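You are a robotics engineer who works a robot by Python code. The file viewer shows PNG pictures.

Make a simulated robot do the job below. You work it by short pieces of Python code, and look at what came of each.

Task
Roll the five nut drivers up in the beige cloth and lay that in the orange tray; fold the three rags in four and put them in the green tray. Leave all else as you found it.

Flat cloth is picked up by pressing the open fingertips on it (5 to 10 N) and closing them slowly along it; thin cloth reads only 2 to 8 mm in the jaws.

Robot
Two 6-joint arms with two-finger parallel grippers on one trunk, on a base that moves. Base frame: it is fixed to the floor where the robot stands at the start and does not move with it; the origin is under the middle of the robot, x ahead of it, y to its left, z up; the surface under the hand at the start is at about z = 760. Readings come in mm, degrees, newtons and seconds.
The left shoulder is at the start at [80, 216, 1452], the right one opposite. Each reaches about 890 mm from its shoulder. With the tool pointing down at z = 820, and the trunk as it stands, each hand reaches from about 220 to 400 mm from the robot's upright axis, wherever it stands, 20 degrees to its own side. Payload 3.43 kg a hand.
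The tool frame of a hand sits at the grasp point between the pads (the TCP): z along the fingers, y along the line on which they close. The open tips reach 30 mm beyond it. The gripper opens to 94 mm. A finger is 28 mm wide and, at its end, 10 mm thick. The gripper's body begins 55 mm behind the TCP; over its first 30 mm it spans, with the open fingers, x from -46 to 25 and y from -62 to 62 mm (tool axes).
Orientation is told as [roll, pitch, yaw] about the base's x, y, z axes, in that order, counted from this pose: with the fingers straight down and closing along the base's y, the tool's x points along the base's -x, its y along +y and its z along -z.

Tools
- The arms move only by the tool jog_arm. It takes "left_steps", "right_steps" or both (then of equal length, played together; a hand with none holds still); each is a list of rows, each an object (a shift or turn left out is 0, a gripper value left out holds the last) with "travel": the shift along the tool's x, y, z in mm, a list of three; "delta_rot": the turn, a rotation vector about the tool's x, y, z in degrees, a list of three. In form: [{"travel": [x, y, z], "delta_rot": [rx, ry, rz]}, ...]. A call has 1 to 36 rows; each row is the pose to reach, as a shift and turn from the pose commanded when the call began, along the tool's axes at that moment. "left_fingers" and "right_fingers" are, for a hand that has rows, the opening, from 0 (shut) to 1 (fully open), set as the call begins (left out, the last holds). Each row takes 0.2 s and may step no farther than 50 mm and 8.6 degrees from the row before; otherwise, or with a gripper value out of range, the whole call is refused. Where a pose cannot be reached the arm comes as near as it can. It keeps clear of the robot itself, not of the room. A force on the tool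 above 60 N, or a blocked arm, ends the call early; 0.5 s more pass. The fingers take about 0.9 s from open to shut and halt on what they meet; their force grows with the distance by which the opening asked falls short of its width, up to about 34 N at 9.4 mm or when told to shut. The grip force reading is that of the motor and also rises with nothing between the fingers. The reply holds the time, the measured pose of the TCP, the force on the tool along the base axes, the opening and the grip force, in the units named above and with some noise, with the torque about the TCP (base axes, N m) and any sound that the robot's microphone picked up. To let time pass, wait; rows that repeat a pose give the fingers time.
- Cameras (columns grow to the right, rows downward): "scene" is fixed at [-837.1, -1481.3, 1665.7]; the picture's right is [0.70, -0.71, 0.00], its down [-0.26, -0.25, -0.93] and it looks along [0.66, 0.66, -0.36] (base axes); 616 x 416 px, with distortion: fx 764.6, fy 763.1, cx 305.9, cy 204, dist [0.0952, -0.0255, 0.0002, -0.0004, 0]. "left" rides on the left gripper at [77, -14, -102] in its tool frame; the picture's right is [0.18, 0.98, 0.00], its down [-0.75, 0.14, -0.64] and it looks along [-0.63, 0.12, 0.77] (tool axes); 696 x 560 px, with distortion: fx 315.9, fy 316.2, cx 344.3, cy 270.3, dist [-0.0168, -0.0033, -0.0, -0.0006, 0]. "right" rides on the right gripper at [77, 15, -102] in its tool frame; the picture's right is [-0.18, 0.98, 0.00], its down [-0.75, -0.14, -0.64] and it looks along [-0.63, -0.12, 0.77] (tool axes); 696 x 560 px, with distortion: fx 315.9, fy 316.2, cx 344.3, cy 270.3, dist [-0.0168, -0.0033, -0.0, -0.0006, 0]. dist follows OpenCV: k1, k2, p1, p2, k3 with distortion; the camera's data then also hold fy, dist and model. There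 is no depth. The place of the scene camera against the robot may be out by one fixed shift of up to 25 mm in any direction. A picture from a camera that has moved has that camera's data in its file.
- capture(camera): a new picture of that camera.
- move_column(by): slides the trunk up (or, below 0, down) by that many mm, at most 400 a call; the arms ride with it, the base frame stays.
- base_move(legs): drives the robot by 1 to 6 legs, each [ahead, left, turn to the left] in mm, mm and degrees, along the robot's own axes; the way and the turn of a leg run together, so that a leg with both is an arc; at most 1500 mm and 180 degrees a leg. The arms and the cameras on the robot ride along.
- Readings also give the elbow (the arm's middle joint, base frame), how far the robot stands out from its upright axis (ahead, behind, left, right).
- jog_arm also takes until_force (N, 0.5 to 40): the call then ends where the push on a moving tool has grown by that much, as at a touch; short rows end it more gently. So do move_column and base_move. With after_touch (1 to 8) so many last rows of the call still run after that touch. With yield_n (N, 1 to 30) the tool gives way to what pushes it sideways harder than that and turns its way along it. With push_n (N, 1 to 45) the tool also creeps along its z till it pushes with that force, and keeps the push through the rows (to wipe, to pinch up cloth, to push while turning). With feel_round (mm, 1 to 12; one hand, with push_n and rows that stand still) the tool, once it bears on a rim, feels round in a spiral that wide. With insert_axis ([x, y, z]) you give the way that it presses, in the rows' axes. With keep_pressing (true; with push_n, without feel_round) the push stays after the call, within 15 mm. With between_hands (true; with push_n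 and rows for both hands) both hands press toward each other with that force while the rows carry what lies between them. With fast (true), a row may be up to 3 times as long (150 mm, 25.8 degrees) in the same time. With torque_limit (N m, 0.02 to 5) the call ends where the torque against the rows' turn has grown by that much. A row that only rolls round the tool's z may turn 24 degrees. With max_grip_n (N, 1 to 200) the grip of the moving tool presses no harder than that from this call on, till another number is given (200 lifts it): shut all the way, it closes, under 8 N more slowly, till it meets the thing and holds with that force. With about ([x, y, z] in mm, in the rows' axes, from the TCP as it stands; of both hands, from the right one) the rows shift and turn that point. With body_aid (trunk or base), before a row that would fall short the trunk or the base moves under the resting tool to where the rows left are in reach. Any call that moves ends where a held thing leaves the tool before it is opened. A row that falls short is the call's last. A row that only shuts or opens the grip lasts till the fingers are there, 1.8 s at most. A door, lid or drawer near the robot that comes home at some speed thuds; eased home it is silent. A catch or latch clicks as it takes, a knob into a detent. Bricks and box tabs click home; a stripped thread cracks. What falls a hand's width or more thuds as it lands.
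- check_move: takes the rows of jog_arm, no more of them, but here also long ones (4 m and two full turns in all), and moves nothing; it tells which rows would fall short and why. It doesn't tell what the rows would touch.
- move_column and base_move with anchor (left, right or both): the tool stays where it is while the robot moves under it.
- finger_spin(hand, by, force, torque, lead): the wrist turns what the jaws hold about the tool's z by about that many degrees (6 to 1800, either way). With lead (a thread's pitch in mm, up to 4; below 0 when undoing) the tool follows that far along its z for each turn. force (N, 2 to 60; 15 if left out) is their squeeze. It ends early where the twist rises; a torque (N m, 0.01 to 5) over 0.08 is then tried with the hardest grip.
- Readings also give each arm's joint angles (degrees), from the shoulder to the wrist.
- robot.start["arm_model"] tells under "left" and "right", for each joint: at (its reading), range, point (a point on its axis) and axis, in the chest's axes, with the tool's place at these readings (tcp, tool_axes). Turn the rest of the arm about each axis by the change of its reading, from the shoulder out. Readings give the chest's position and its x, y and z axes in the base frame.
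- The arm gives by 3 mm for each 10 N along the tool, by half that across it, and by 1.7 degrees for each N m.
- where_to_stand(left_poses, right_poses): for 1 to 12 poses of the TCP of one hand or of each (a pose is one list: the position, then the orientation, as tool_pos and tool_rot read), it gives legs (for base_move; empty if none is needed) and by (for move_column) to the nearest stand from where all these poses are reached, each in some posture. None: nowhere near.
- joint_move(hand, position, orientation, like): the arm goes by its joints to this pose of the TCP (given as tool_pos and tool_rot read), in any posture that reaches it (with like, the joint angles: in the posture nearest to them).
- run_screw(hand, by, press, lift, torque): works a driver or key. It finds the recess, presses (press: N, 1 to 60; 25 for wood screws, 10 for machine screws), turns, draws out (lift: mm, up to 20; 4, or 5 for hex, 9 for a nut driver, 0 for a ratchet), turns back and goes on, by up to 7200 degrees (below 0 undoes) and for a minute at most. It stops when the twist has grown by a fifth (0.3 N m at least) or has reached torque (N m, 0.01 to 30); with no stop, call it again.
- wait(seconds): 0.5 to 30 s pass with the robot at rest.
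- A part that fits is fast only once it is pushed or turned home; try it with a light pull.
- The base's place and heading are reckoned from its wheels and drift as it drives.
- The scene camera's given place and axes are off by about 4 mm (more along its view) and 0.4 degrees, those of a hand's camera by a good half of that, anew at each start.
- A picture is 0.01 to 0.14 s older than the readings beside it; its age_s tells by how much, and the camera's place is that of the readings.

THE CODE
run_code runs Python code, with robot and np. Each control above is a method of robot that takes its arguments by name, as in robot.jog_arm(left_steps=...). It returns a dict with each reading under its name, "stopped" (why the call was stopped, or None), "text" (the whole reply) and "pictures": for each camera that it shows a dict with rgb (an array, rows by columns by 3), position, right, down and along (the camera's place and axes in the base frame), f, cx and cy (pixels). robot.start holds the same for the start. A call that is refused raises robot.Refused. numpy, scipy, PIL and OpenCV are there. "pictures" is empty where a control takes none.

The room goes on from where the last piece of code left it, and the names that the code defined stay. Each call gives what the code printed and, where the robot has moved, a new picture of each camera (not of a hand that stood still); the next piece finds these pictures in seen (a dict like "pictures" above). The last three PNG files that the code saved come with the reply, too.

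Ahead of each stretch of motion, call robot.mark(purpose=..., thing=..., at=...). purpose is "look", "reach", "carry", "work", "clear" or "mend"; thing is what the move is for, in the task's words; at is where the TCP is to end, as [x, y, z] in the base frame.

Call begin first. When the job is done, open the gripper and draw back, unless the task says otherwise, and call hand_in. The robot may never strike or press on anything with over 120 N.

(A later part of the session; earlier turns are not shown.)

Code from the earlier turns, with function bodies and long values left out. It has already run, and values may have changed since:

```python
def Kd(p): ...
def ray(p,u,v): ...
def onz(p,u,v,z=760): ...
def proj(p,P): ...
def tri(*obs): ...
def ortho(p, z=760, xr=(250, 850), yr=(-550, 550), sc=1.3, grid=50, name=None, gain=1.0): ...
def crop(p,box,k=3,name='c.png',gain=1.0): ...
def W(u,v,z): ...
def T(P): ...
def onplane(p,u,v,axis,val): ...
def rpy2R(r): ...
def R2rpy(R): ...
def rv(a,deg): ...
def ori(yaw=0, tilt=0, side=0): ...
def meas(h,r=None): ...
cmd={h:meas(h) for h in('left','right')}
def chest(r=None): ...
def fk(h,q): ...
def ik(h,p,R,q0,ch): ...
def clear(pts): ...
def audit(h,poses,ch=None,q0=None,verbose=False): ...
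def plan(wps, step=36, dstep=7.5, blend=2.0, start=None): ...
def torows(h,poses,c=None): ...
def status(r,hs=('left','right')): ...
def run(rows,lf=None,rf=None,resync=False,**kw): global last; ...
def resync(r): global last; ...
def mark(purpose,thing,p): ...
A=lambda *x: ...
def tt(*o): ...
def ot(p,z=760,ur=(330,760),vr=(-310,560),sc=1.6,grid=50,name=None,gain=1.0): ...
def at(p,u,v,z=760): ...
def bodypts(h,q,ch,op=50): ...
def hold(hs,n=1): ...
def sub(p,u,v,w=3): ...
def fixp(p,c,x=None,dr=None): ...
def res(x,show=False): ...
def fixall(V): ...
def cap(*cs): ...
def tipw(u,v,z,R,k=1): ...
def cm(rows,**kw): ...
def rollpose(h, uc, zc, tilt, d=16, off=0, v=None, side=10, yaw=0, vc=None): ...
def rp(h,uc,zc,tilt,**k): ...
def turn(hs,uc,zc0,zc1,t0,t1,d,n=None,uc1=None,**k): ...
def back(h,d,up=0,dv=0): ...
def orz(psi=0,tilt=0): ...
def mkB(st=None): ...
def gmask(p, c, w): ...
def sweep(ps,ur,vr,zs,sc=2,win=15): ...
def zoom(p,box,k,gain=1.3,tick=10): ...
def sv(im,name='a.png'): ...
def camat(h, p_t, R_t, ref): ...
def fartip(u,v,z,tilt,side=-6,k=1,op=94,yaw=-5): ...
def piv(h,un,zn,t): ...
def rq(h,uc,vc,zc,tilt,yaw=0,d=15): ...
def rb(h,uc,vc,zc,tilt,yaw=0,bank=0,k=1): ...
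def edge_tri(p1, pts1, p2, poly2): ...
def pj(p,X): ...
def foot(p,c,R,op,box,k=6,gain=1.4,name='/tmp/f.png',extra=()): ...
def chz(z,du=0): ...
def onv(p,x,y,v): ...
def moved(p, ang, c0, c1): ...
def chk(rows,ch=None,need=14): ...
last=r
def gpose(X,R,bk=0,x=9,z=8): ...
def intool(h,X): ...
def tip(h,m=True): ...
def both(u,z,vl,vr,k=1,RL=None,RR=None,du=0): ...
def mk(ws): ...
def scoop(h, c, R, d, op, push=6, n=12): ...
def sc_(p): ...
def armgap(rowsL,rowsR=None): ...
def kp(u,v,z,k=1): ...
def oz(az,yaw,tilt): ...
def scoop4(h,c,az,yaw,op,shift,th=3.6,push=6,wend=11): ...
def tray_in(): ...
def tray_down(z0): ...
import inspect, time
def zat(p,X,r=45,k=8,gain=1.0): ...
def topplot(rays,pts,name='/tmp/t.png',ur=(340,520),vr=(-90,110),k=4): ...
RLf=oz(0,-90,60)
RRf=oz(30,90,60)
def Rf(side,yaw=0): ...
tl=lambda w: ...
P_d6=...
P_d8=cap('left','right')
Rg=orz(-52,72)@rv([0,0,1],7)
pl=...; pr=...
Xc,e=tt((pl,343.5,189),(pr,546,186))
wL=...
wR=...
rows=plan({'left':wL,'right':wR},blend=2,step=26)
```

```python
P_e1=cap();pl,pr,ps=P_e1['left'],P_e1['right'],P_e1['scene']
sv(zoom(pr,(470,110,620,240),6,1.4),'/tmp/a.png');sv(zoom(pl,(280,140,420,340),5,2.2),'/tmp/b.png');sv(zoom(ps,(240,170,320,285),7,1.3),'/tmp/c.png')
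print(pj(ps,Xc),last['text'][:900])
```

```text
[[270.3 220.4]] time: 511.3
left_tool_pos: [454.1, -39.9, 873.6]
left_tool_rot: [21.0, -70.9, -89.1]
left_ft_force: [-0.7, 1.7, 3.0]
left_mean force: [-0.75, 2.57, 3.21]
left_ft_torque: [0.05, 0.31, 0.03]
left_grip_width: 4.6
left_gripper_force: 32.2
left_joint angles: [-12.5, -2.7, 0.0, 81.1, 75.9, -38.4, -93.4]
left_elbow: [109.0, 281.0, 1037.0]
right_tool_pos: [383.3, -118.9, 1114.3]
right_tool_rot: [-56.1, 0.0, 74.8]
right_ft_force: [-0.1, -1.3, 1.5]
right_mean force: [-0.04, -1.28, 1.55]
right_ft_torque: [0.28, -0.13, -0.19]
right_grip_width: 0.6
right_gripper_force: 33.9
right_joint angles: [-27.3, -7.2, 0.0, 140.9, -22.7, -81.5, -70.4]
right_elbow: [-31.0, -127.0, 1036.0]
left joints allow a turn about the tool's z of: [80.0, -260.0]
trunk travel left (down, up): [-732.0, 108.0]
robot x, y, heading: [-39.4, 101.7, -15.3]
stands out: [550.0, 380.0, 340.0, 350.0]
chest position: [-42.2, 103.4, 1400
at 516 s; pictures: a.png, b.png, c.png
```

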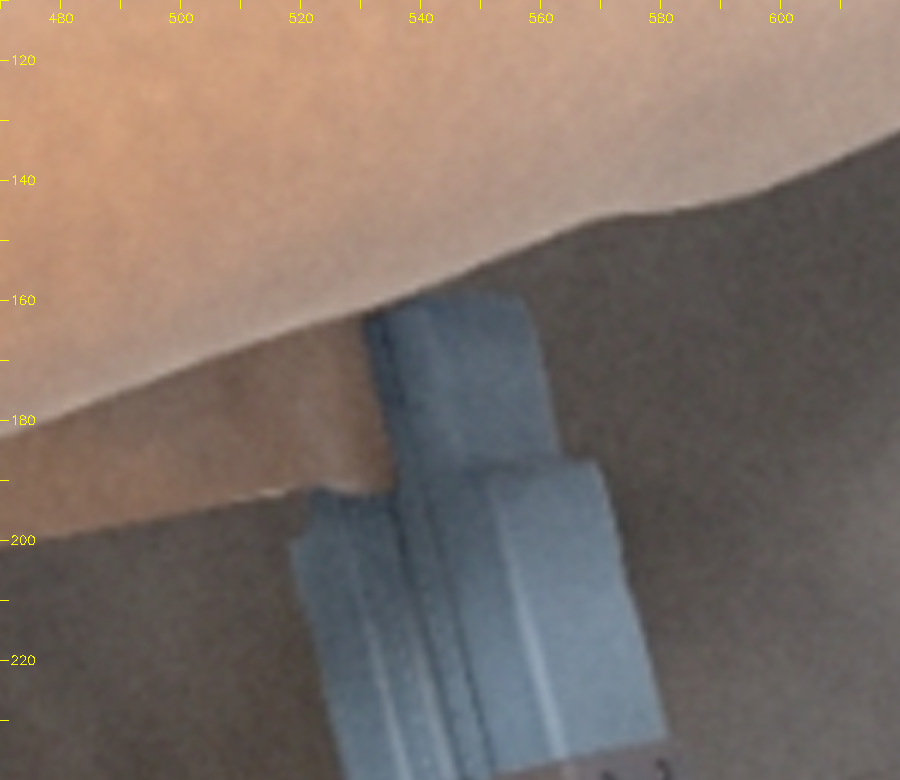

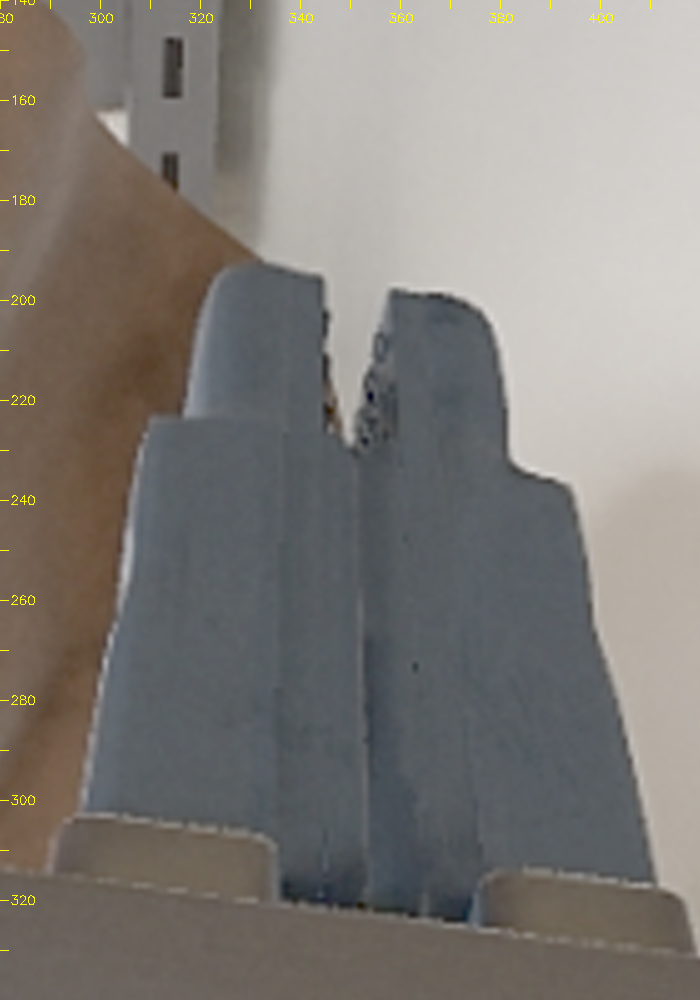

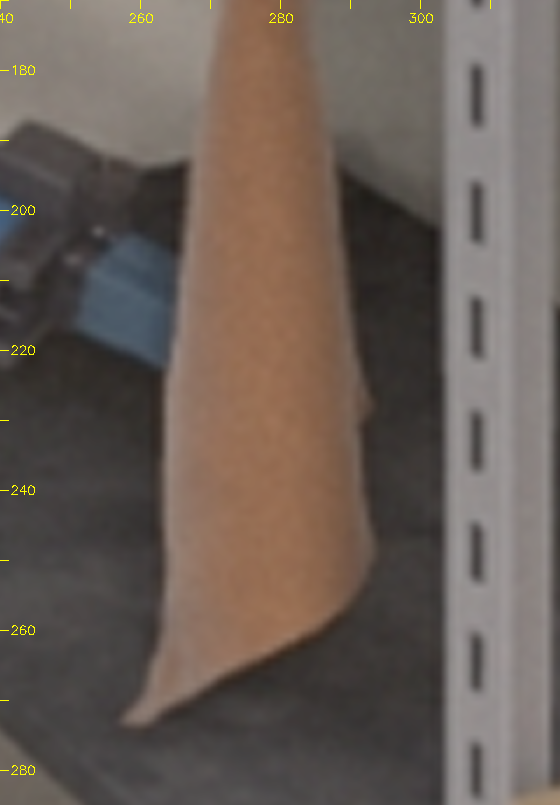

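```python
wL=[tipw(445,100,895,oz(-42,-14,66),.6),tipw(418,162,935,oz(-24,-45,61)),tipw(395,197,982,oz(-9,-72,60)),tipw(385,210,1030,oz(0,-90,60),.8)]
wR=[tipw(420,-17,1088,oz(5,90,57)),tipw(405,-22,1068,oz(15,90,58)),tipw(392,-27,1047,oz(24,90,59)),tipw(385,-30,1030,oz(30,90,60))]
rows=plan({'left':wL,'right':wR},blend=2,step=26)
print([round(np.linalg.norm(a[0]+30*a[1][:,2]-b[0]-30*b[1][:,2])) for a,b in zip(rows['left'],rows['right'])])
if chk(rows) and cm(rows):
    mark('work','brown rag, spread by two corners',(360,210,1045))
    run(rows)
    time.sleep(3)
    P_e2=cap()
    crop(P_e2['scene'],(150,100,350,320),4,'/tmp/s.png')
```

```text
[247, 242, 236, 231, 226, 224, 223, 224, 226, 226, 228, 231, 233, 236, 239, 240]
left rows 16 ikerr 0.0 limit margin(deg,joint,row) ((9.5), 3, 15) maxdq 9 {'table': 49} qend [-29.  -23.9   0.  137.5 -29.1 -60.5 -59.1]
right rows 16 ikerr 0.0 limit margin(deg,joint,row) ((4.9), 3, 7) maxdq 6 {} qend [   1.1  -23.     0.   137.    30.8  -61.8 -122.7]
every row is in reach
t 521.6 stopped: None
  left tcp [ 358.9  210.  1044.4] dcmd [-0.2  0.  -0.6] dang 0.2 F [ 0.1 -0.4  0.5] w 2.0 gf 34.4
  right tcp [ 364.1  -44.1 1042.5] dcmd [ 1.6 -1.1 -2.5] dang 0.2 F [ 0.5 -0.9  2.7] w 0.6 gf 34.0
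  | left joints allow a turn about the tool's z of: [110.0, -230.0] / right joints allow a turn about the tool's z of: [290.0, -50.0] / stops so far: 1, the hardest at 110 N
at 523 s; pictures: scene, right, left, s.png
```

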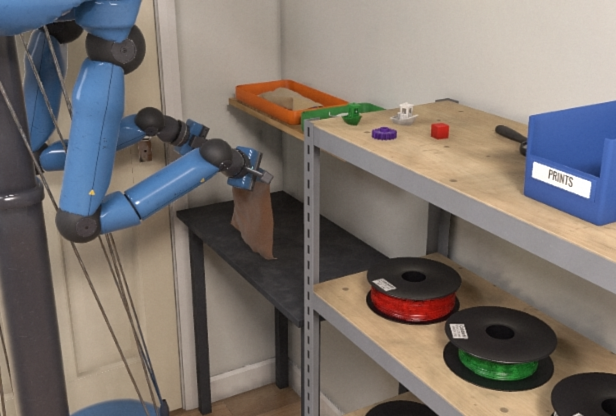

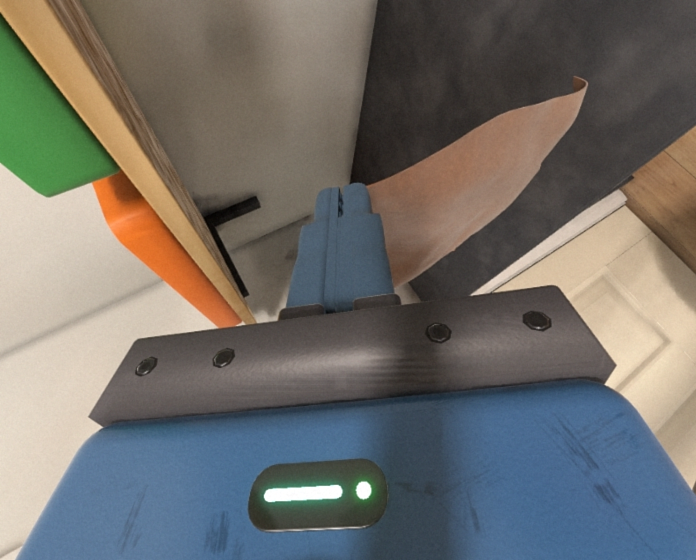

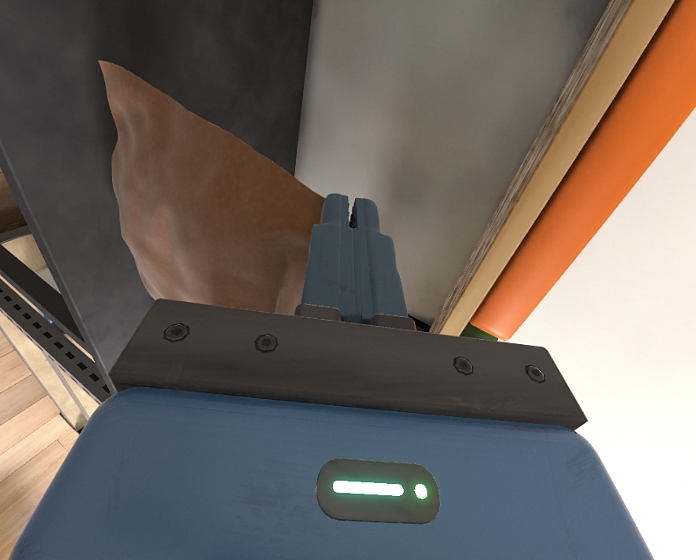

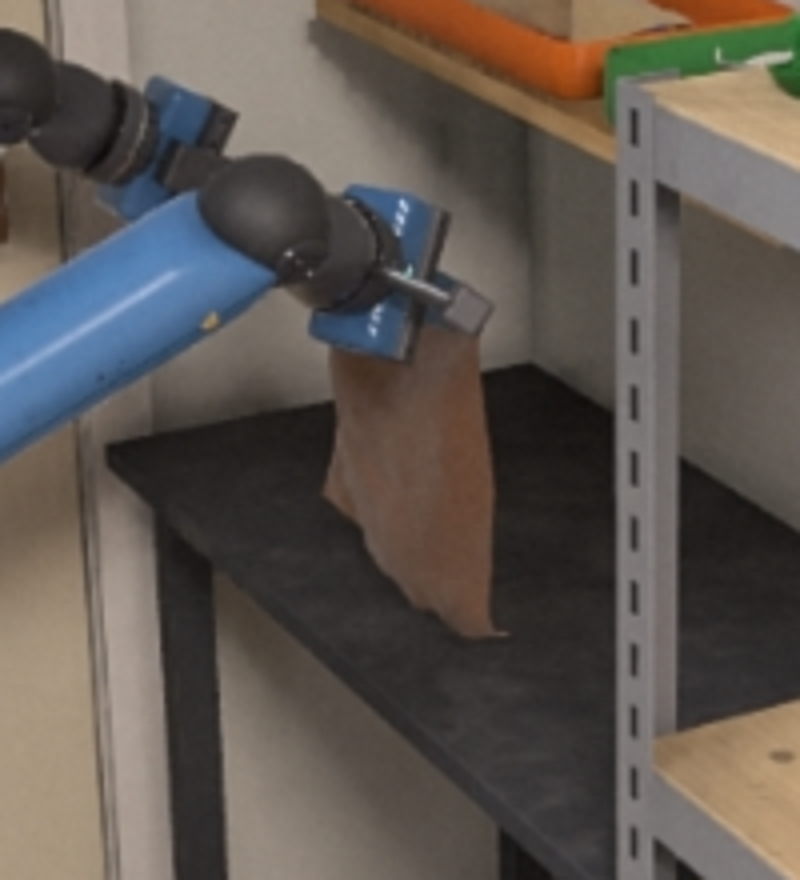

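```python
pl,pr,ps=P_e2['left'],P_e2['right'],P_e2['scene']
print('LB',tt((pl,99,60.5),(ps,231,223.5)))
print('RB',tt((pr,573.5,76),(ps,277.3,258.5)))
print('RB bend',tt((pr,587,84),(ps,272,259)))
for z in (790,):print([at(pl,x,y,z).round() for x,y in[(105,90),(117,130),(112,160),(122,235),(150,297)]])
print(tip('left'),tip('right'))
sv(zoom(pr,(540,60,610,140),8,1.4),'/tmp/a.png')
```

```text
LB (array([404.7, 232.1, 809.5]), [0.8, 0.1])
RB (array([424.5, -10.1, 791.1]), [1.6, 0.4])
RB bend (array([409.2, -12.8, 794.7]), [0.6, 0.2])
[array([414., 208., 790.]), array([415., 177., 790.]), array([405., 153., 790.]), array([395.,  78., 790.]), array([405., -18., 790.])]
[ 384.8  210.1 1029.4] [ 386.6  -31.1 1027.5]
at 523 s; pictures: a.png
```

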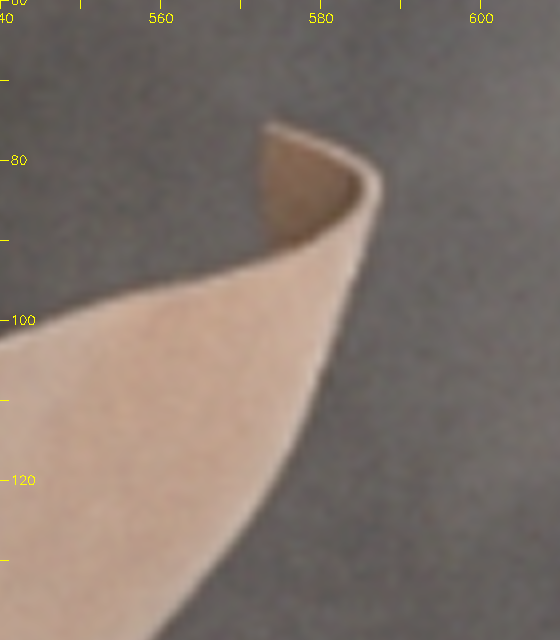

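```python
def both2(u,zl,zr,vl,vr,k=1,du=0): return tipw(u+du,vl,zl,RLf,k),tipw(u-du,vr,zr,RRf,k)
VL,VR=211,-31
ws=[both2(372,990,1003,VL,VR,.6),both2(386,978,992,VL,VR,.5),both2(422,968,981,VL,VR,.5),both2(452,948,959,VL,VR,.6),both2(492,911,920,VL,VR,.7),both2(540,876,883,VL,VR,.7,-2),both2(562,862,868,VL,VR,.5,-3)]
rows=plan(mk(ws),blend=1.5)
ok=chk(rows) and cm(rows);print(armgap(rows['left'],rows['right']))
if ok:
    mark('work','brown rag, laid out for the first fold',(535,VL,877))
    run(rows)
    P_e3=cap();pl,pr,ps=P_e3['left'],P_e3['right'],P_e3['scene']
    sv(zoom(ps,(225,215,340,280),10,1.3),'/tmp/c.png')
    ot(ps,z=761,ur=(330,620),vr=(-100,280),sc=2.4,grid=25,name='/tmp/o.png',gain=1.4)
```

```text
left rows 15 ikerr 0.0 limit margin(deg,joint,row) ((10.3), 3, 0) maxdq 5 {} qend [-15.    0.6   0.   85.4 -27.3 -29.7 -58.1]
right rows 15 ikerr 0.0 limit margin(deg,joint,row) ((10.5), 3, 0) maxdq 6 {} qend [   0.6    4.1    0.    82.4   44.4  -39.4 -143.7]
every row is in reach
180
t 526.5 stopped: None
  left tcp [532.9 210.6 875.9] dcmd [-0.1 -0.4 -1.1] dang 0.2 F [-1.9  1.4  3.8] w 2.0 gf 34.4
  right tcp [543.1 -45.7 881. ] dcmd [ 0.6 -1.7 -2. ] dang 0.3 F [-1.8 -1.8  0.7] w 0.6 gf 33.7
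  | left joints allow a turn about the tool's z of: [110.0, -230.0] / right joints allow a turn about the tool's z of: [310.0, -20.0] / stops so far: 1, the hardest at 110 N
at 527 s; pictures: scene, right, left, c.png, o.png
```

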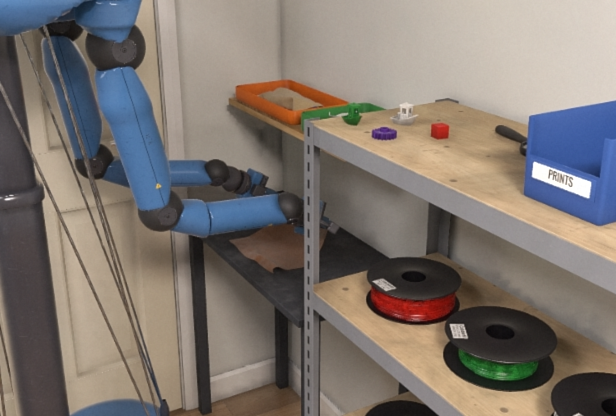

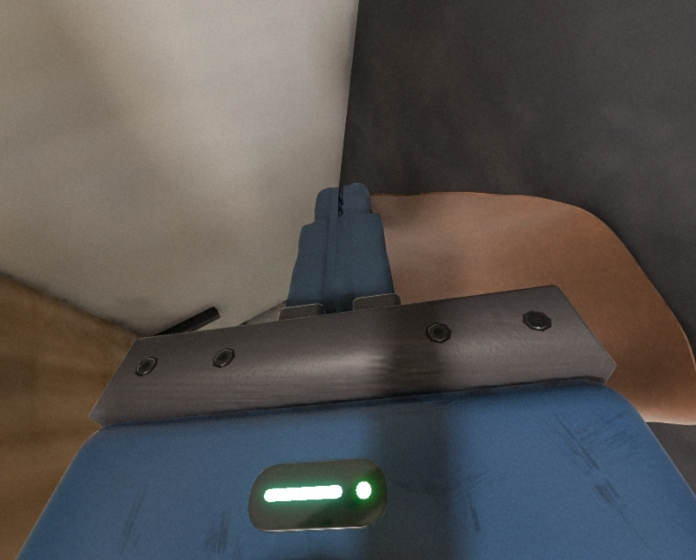

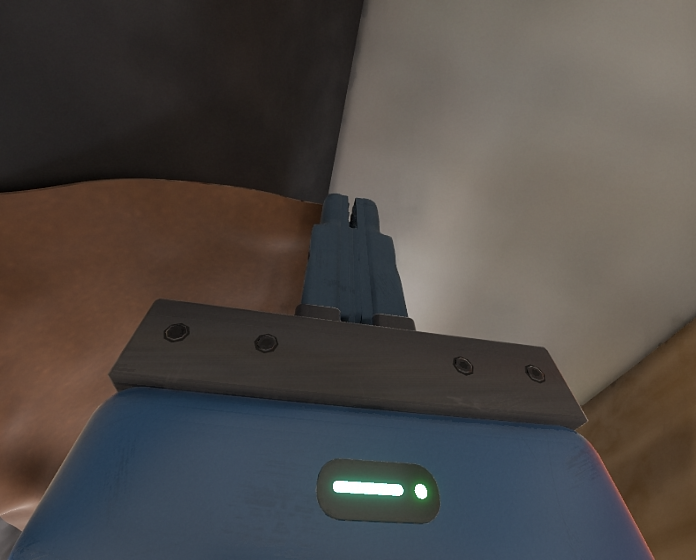

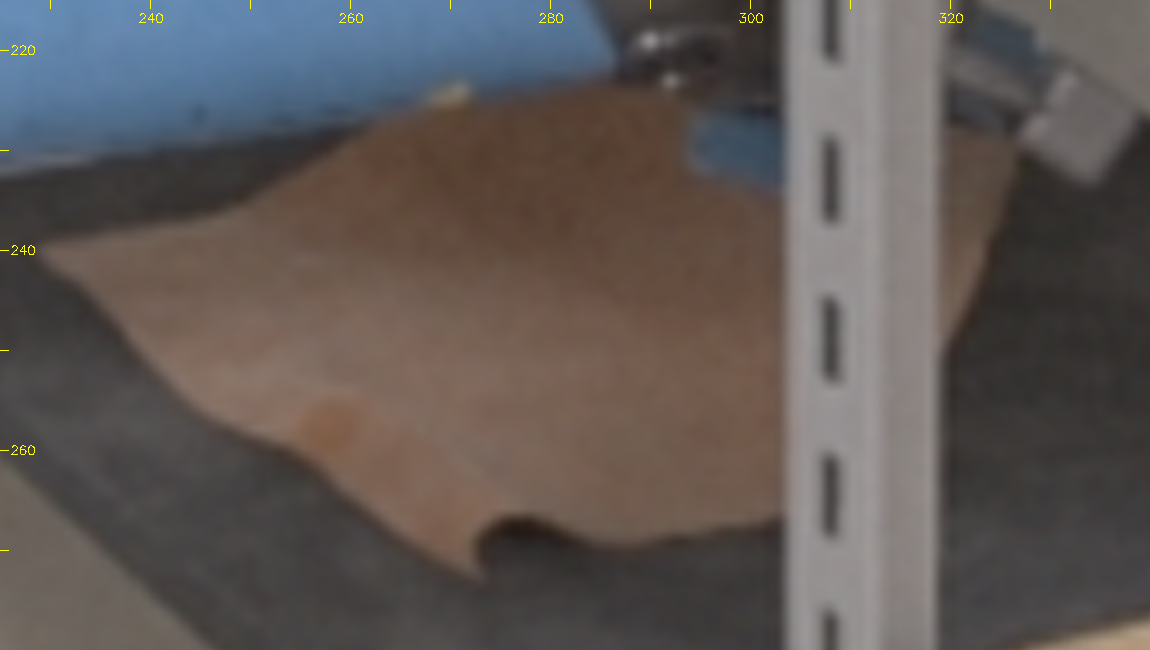

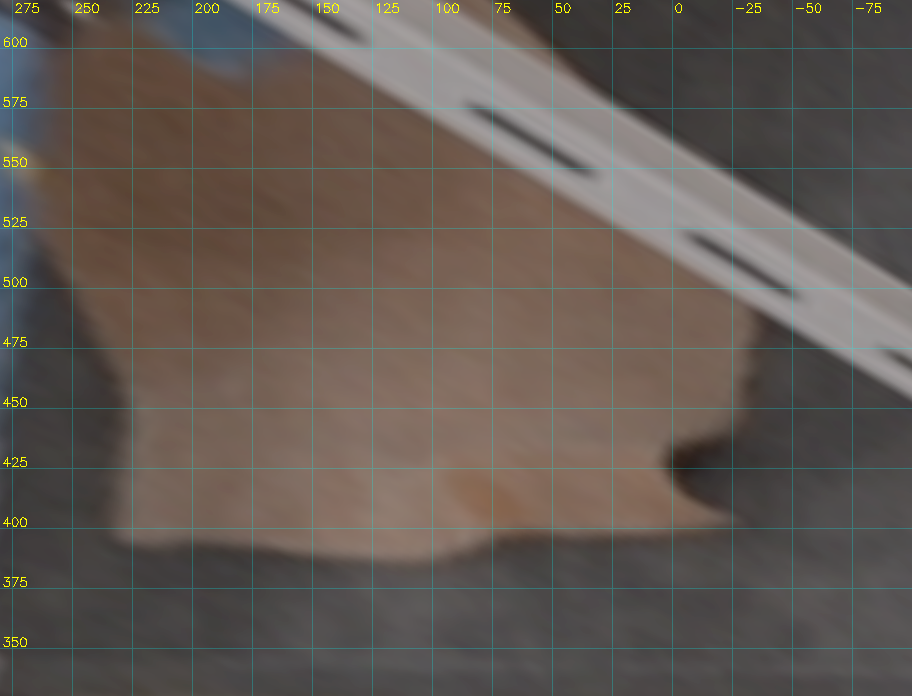

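```python
VL,VR=223,-18
ws=[both2(525,862,866,214,-28,.6,-2),both2(482,846,848,218,-23,.7,-2),both2(455,828,829,221,-20,.6,-2),both2(434,806,806,VL,VR,.5,-3),both2(422,787,787,VL,VR,.4,-3)]
rows=plan(mk(ws),blend=1.2)
fin=mk([both(420,z,VL,VR,du=-3) for z in(783,780)]);fin={h:[w[:2] for w in fin[h]] for h in fin}
al={h:rows[h]+fin[h] for h in rows}
if chk(al,need=3) and cm(al):
    mark('work','brown rag, first fold',(391,VL,795))
    r=run(rows)
    r=run(fin,until_force=6)
    P_e5=cap();pl,pr,ps=P_e5['left'],P_e5['right'],P_e5['scene']
    sv(np.hstack([zoom(pl,(250,130,450,330),4,1.8),zoom(pr,(240,60,440,260),4,1.5)]),'/tmp/a.png')
```

```text
left rows 12 ikerr 0.0 limit margin(deg,joint,row) ((49.1), 1, 9) maxdq 6 {'table': 37} qend [-21.8 -16.7   0.   86.3 -59.8 -22.1 -20.7]
right rows 12 ikerr 0.0 limit margin(deg,joint,row) ((7.2), 6, 11) maxdq 4 {'table': 22} qend [  -2.   -13.8    0.    84.    62.6  -27.5 -164.8]
every row is in reach
t 529.0 stopped: None
  left tcp [392.8 222.4 801.4] dcmd [-0.2 -0.6 -0.6] dang 0.2 F [-0.1  2.4  2.8] w 2.0 gf 33.6
  right tcp [403.5 -32.2 799.8] dcmd [ 1.  -1.2 -2.2] dang 0.3 F [-1.2 -2.3  2.4] w 0.6 gf 34.0
  | left joints allow a turn about the tool's z of: [150.0, -190.0] / right joints allow a turn about the tool's z of: [330.0, -10.0] / stops so far: 1, the hardest at 110 N
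t 529.8 stopped: None
  left tcp [390.6 223.2 794.3] dcmd [-0.4  0.2 -0.7] dang 0.2 F [0.  0.3 4.2] w 2.0 gf 34.3
  right tcp [401.8 -32.4 792.6] dcmd [ 1.3 -1.4 -2.4] dang 0.4 F [-0.2 -1.8  2.8] w 0.6 gf 33.6
  | left joints allow a turn about the tool's z of: [150.0, -190.0] / right joints allow a turn about the tool's z of: [340.0, 0.0] / stops so far: 1, the hardest at 110 N
at 530 s; pictures: scene, right, left, a.png
```

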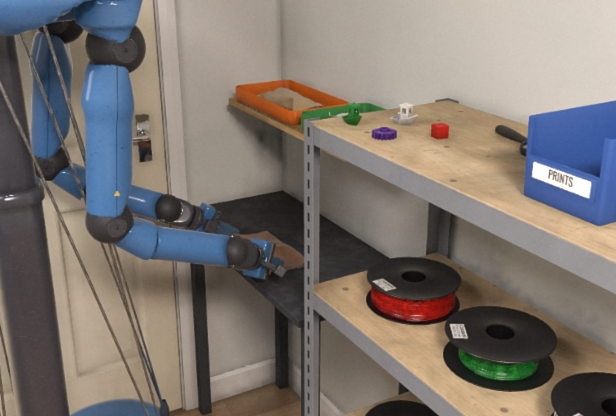

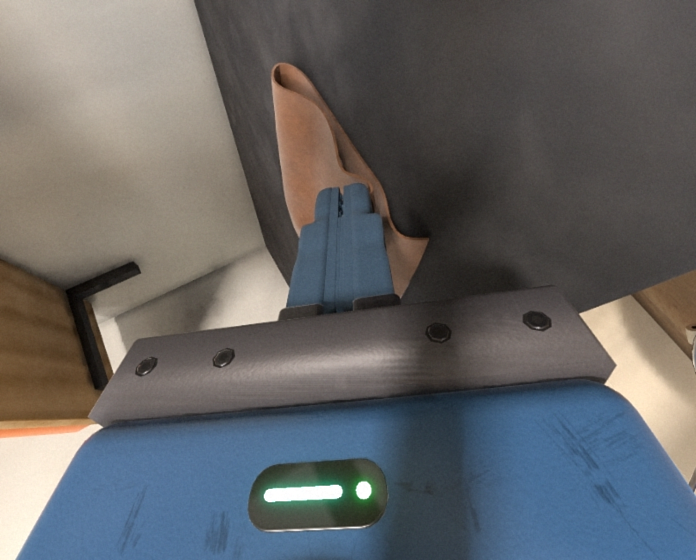

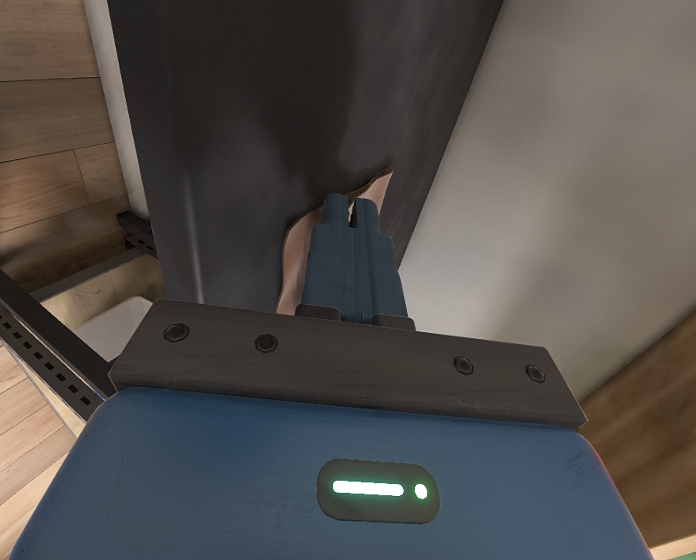

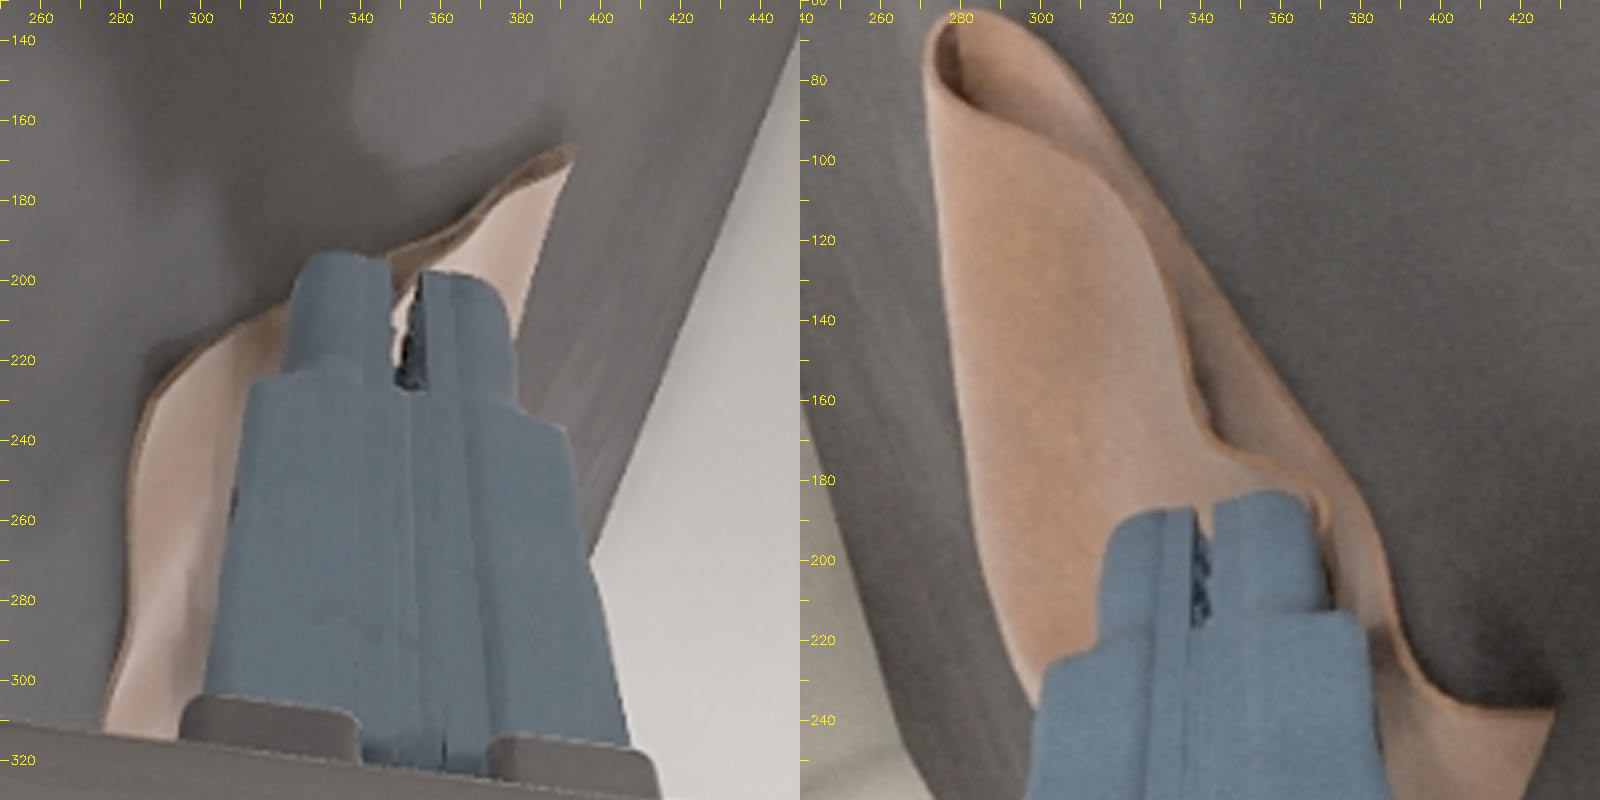

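```python
print(at(pr,428,237,761),at(pl,287,232,761),at(pr,283,62,775),at(pl,393,166,765))
r0={h:[cmd[h][:2],(back(h,2),cmd[h][1]),(back(h,8,0),cmd[h][1]),(back(h,20,-1),cmd[h][1]),(back(h,36,1),cmd[h][1])] for h in('left','right')}
st={h:r0[h][-1] for h in r0}
r1=plan({'left':[tipw(374,250,850,ori(-90,48,-4)),tipw(400,335,960,ori(-90,18,-20))],'right':[tipw(382,-16,850,oz(22,65,45)),tipw(420,95,920,ori(0,10))]},start=st,blend=2)
rows={h:r0[h]+r1[h] for h in r0}
if chk(rows,need=10) and cm(rows) and armgap(rows['left'],rows['right'])>60:
    mark('clear','brown rag, folded once',(415,95,950))
    run(rows,lf=17,rf=17,max_grip_n=200)
    P_e6=cap();pl,pr,ps=P_e6['left'],P_e6['right'],P_e6['scene']
    ot(pl,z=765,ur=(340,600),vr=(-60,280),sc=2.6,grid=25,name='/tmp/o1.png',gain=1.4)
    ot(pr,z=765,ur=(340,600),vr=(-60,280),sc=2.6,grid=25,name='/tmp/o2.png',gain=1.4)
```

```text
[389.7 -35.4 761. ] [394.9 219.5 761. ] [488.3 -53.8 775. ] [511.1 224.  765. ]
left rows 24 ikerr 0.0 limit margin(deg,joint,row) ((6.4), 5, 23) maxdq 14 {'lwall': 59, 'handle': 32, 'table': 37} qend [  19.5    1.4    0.   119.4   26.2 -108.6 -101.2]
right rows 24 ikerr 0.0 limit margin(deg,joint,row) ((7.2), 6, 0) maxdq 22 {'table': 22} qend [ -31.4   14.1    0.    99.6   -5.3 -105.    29.3]
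every row is in reach
t 535.5 stopped: None
  left tcp [391.  345.2 986.1] dcmd [-0.3 -0.1 -0.7] dang 0.3 F [-1.1  0.2  0.9] w 16.8 gf 0.0
  right tcp [416.5  93.5 947.6] dcmd [ 1.7 -1.5 -1.9] dang 0.2 F [ 0.9 -1.9  0.3] w 17.4 gf 0.0
  | left joints allow a turn about the tool's z of: [70.0, -270.0] / right joints allow a turn about the tool's z of: [140.0, -200.0] / stops so far: 1, the hardest at 110 N
at 536 s; pictures: scene, right, left, o1.png, o2.png
```

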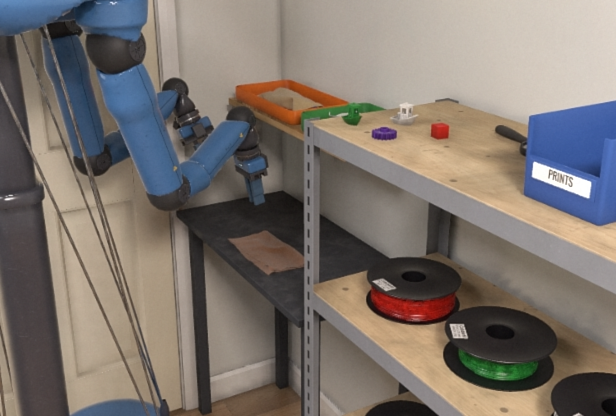

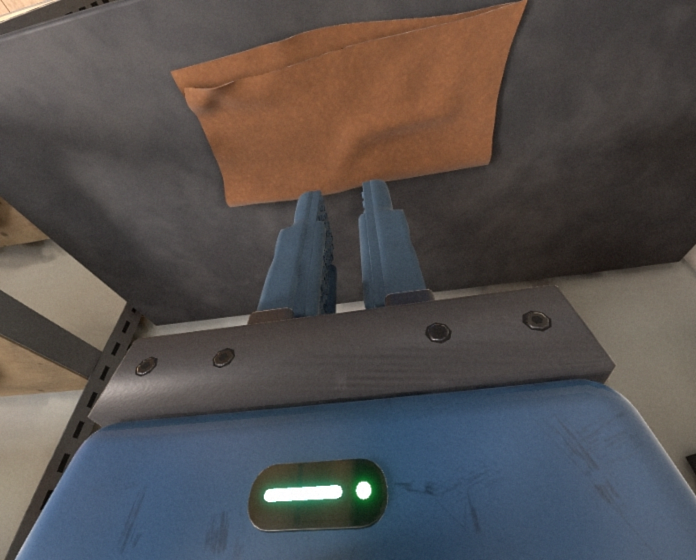

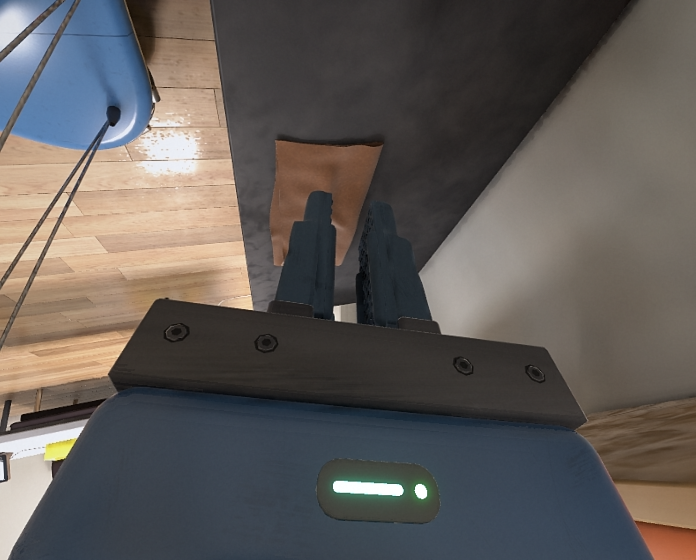

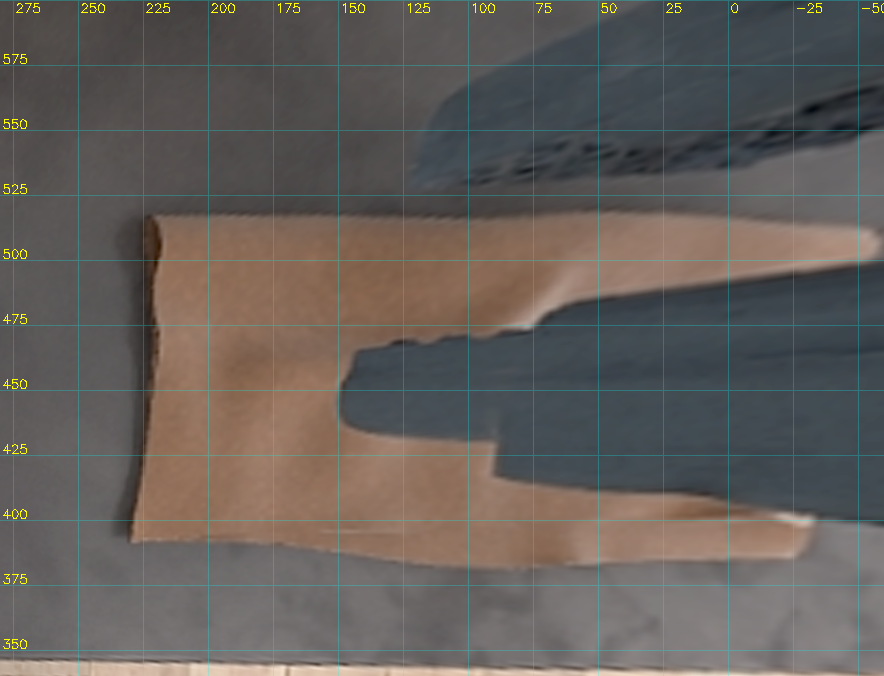

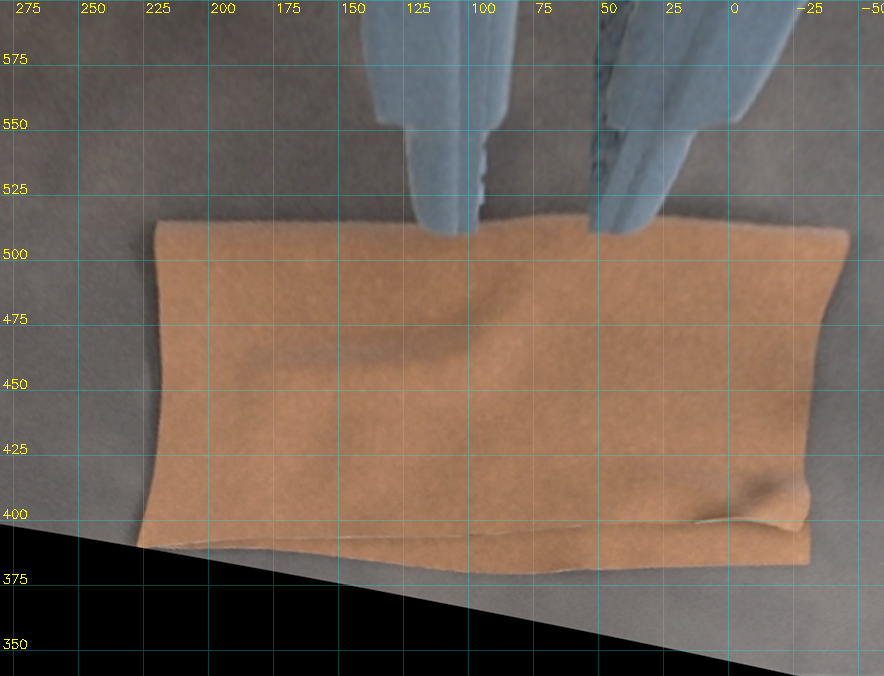

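```python
op2=35;c2=A(452,228.5-op2/2,761);Rs=oz(-92,91,3.5)
mark('reach','brown rag, left end of the strip',(c2[0],c2[1],791))
r=robot.move_column(by=-60);resync(r)
r2=plan({'right':[tipw(447,195,815,ori(0,2,-2)),tipw(c2[0],c2[1],788,Rs,.6)]})
g=armgap(None,r2['right']);print('gap',g)
if chk(r2) and cm(r2) and g>20:
    run(r2,rf=op2)
    P_e7=cap('right')
    foot(P_e7['right'],c2,Rs,op2,(230,80,450,290),k=4,gain=1.4)
```

```text
t 536.8 stopped: None
  left tcp [391.9 345.2 926.7] dcmd [0. 0. 0.] dang 0.0 F [-0.2  1.5  4.3] w 16.8 gf 0.1
  right tcp [416.8  93.8 887.7] dcmd [0. 0. 0.] dang 0.0 F [ 1.  -1.5 -1.2] w 17.4 gf 0.2
  | stops so far: 1, the hardest at 110 N
  base [-64.4  88. ] -15.3 chest [ -67.5   89.1 1340.6]
gap 66
right rows 7 ikerr 0.0 limit margin(deg,joint,row) ((10.8), 5, 0) maxdq 11 {'shelf': 52} qend [-38.9  37.3   0.   49.8  -2.7 -89.5  39.7]
every row is in reach
t 538.7 stopped: None
  right tcp [451.7 212.6 818. ] dcmd [-0.4 -0.2  0.1] dang 0.6 F [ 0.2 -0.3  0.6] w 35.4 gf 0.0
  | right joints allow a turn about the tool's z of: [130.0, -210.0] / stops so far: 1, the hardest at 110 N
at 539 s; pictures: scene, right, left, f.png
```

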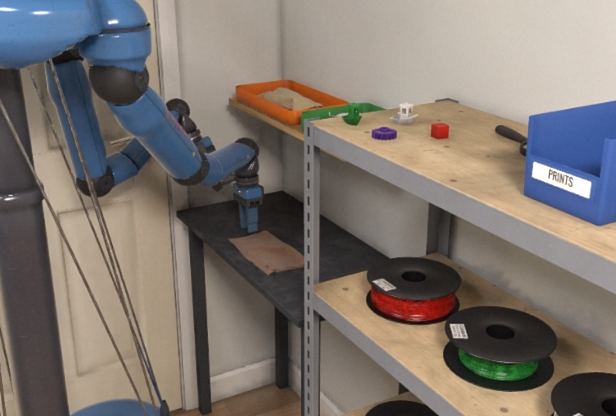

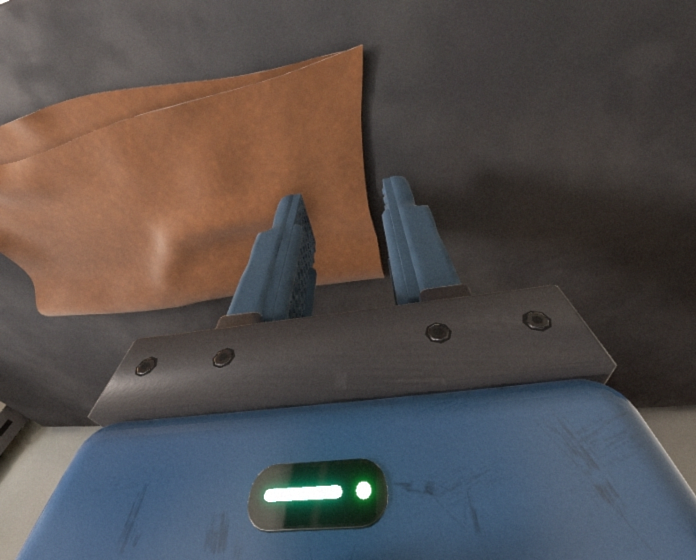

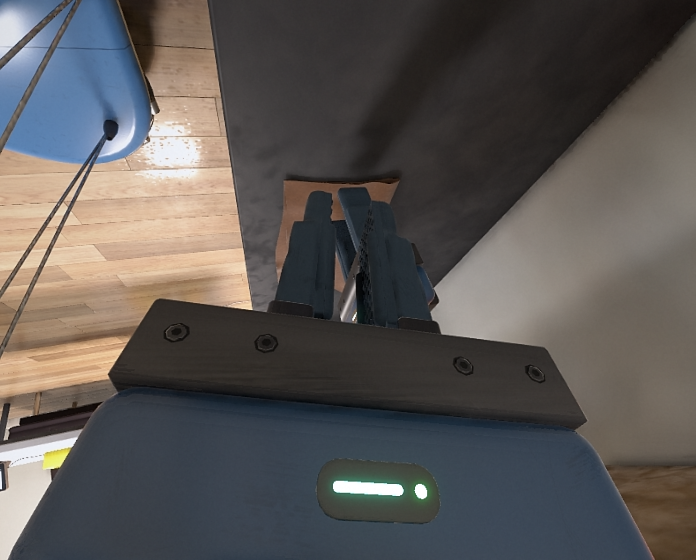

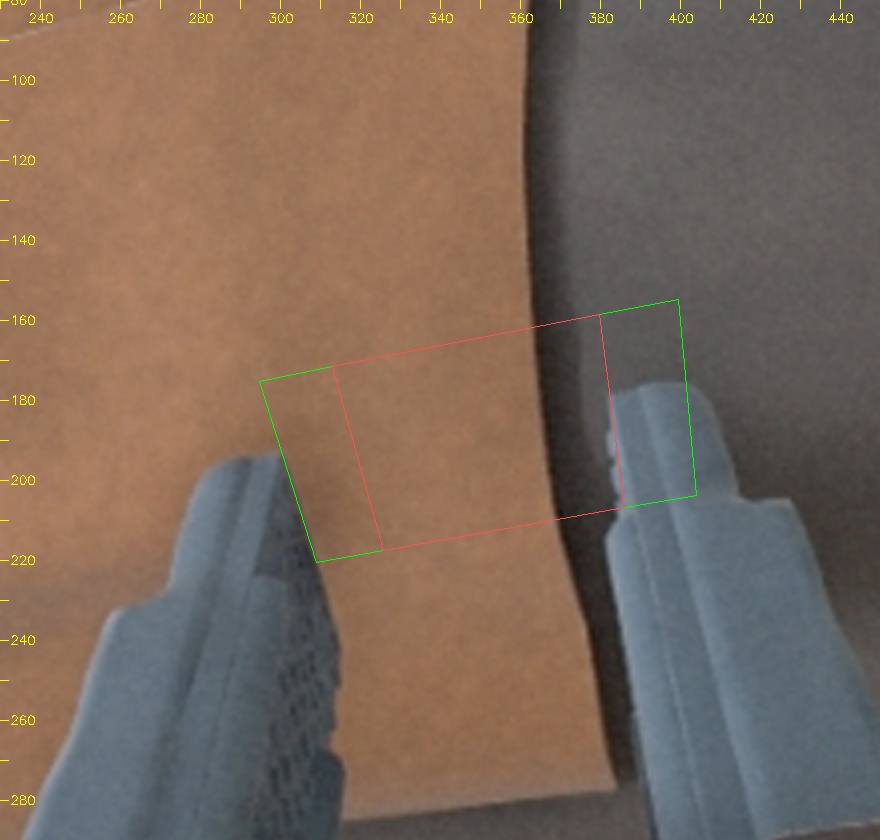

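```python
sv(np.vstack([zoom(P_e6['left'],(265,120,395,165),9,2.2),zoom(seen['left'],(275,160,405,205),9,2.2)]),'/tmp/a.png')
```

```text
at 539 s; pictures: a.png
```

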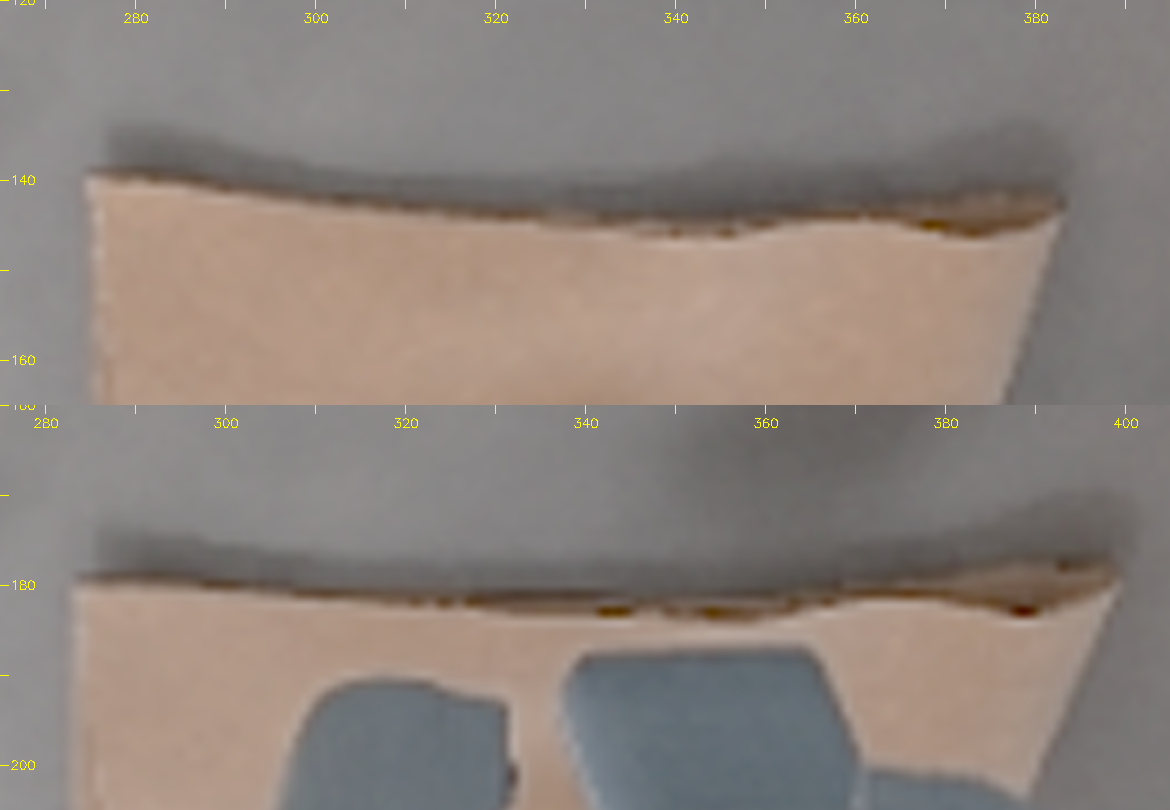

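```python
def scoop5(h,c,az,yaw,op,shift,th,push=6.5,wend=4,zmax=762.6):
    d=A(np.cos(np.radians(az)),np.sin(np.radians(az)),0)
    tl=lambda w: np.degrees(np.arcsin(th/(max(w,8)+10)))
    R_=oz(az,yaw,tl(op));z0=tip(h,False)[2]
    zs=[z for z in(782,774,768,765,762.5) if z<z0-2]
    run({h:[tipw(c[0],c[1],z,R_)[:2] for z in zs]},until_force=9)
    run(hold([h],4),push_n=push)
    print('down at',tip(h))
    if tip(h)[2]>zmax: return False
    t0=tip(h,False);n=int((op-wend)/2.5)
    run({h:[tipw(*(t0+d*shift*min(1,(i+1)/n)),oz(az,yaw,tl(op-2.5*i)))[:2] for i in range(n+2)]},**{('lf' if h=='left' else 'rf'):0},push_n=push,max_grip_n=7.5)
    return True
scoop5('right',c2+A(0,-1.5,0),-92,91,op2,15,3.0)
P_e8=cap('right','left');crop(P_e8['right'],(220,60,460,320),3.5,'/tmp/c.png',gain=1.4)
print(tip('right'))
```

```text
t 540.3 stopped: None
  right tcp [452.2 211.  792.5] dcmd [ 0.1 -0.5  0.1] dang 0.4 F [ 0.9 -0.9  0.9] w 35.4 gf 0.0
  | right joints allow a turn about the tool's z of: [130.0, -210.0] / stops so far: 1, the hardest at 110 N
t 541.3 stopped: None
  right tcp [452.2 210.9 790.9] dcmd [ 0.1 -0.6 -1.5] dang 0.5 F [-0.3 -1.3  7.4] w 35.1 gf 0.1
  | right joints allow a turn about the tool's z of: [130.0, -210.0] / stops so far: 1, the hardest at 110 N
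down at [452.2 209.1 761. ]
t 544.8 stopped: None
  right tcp [452.5 201.5 791.1] dcmd [0.6 2.4 0.6] dang 0.3 F [-0.7  4.5  6.9] w 6.1 gf 9.4
  | right joints allow a turn about the tool's z of: [130.0, -210.0] / stops so far: 1, the hardest at 110 N
[452.4 196.4 761.5]
at 545 s; pictures: scene, right, c.png
```

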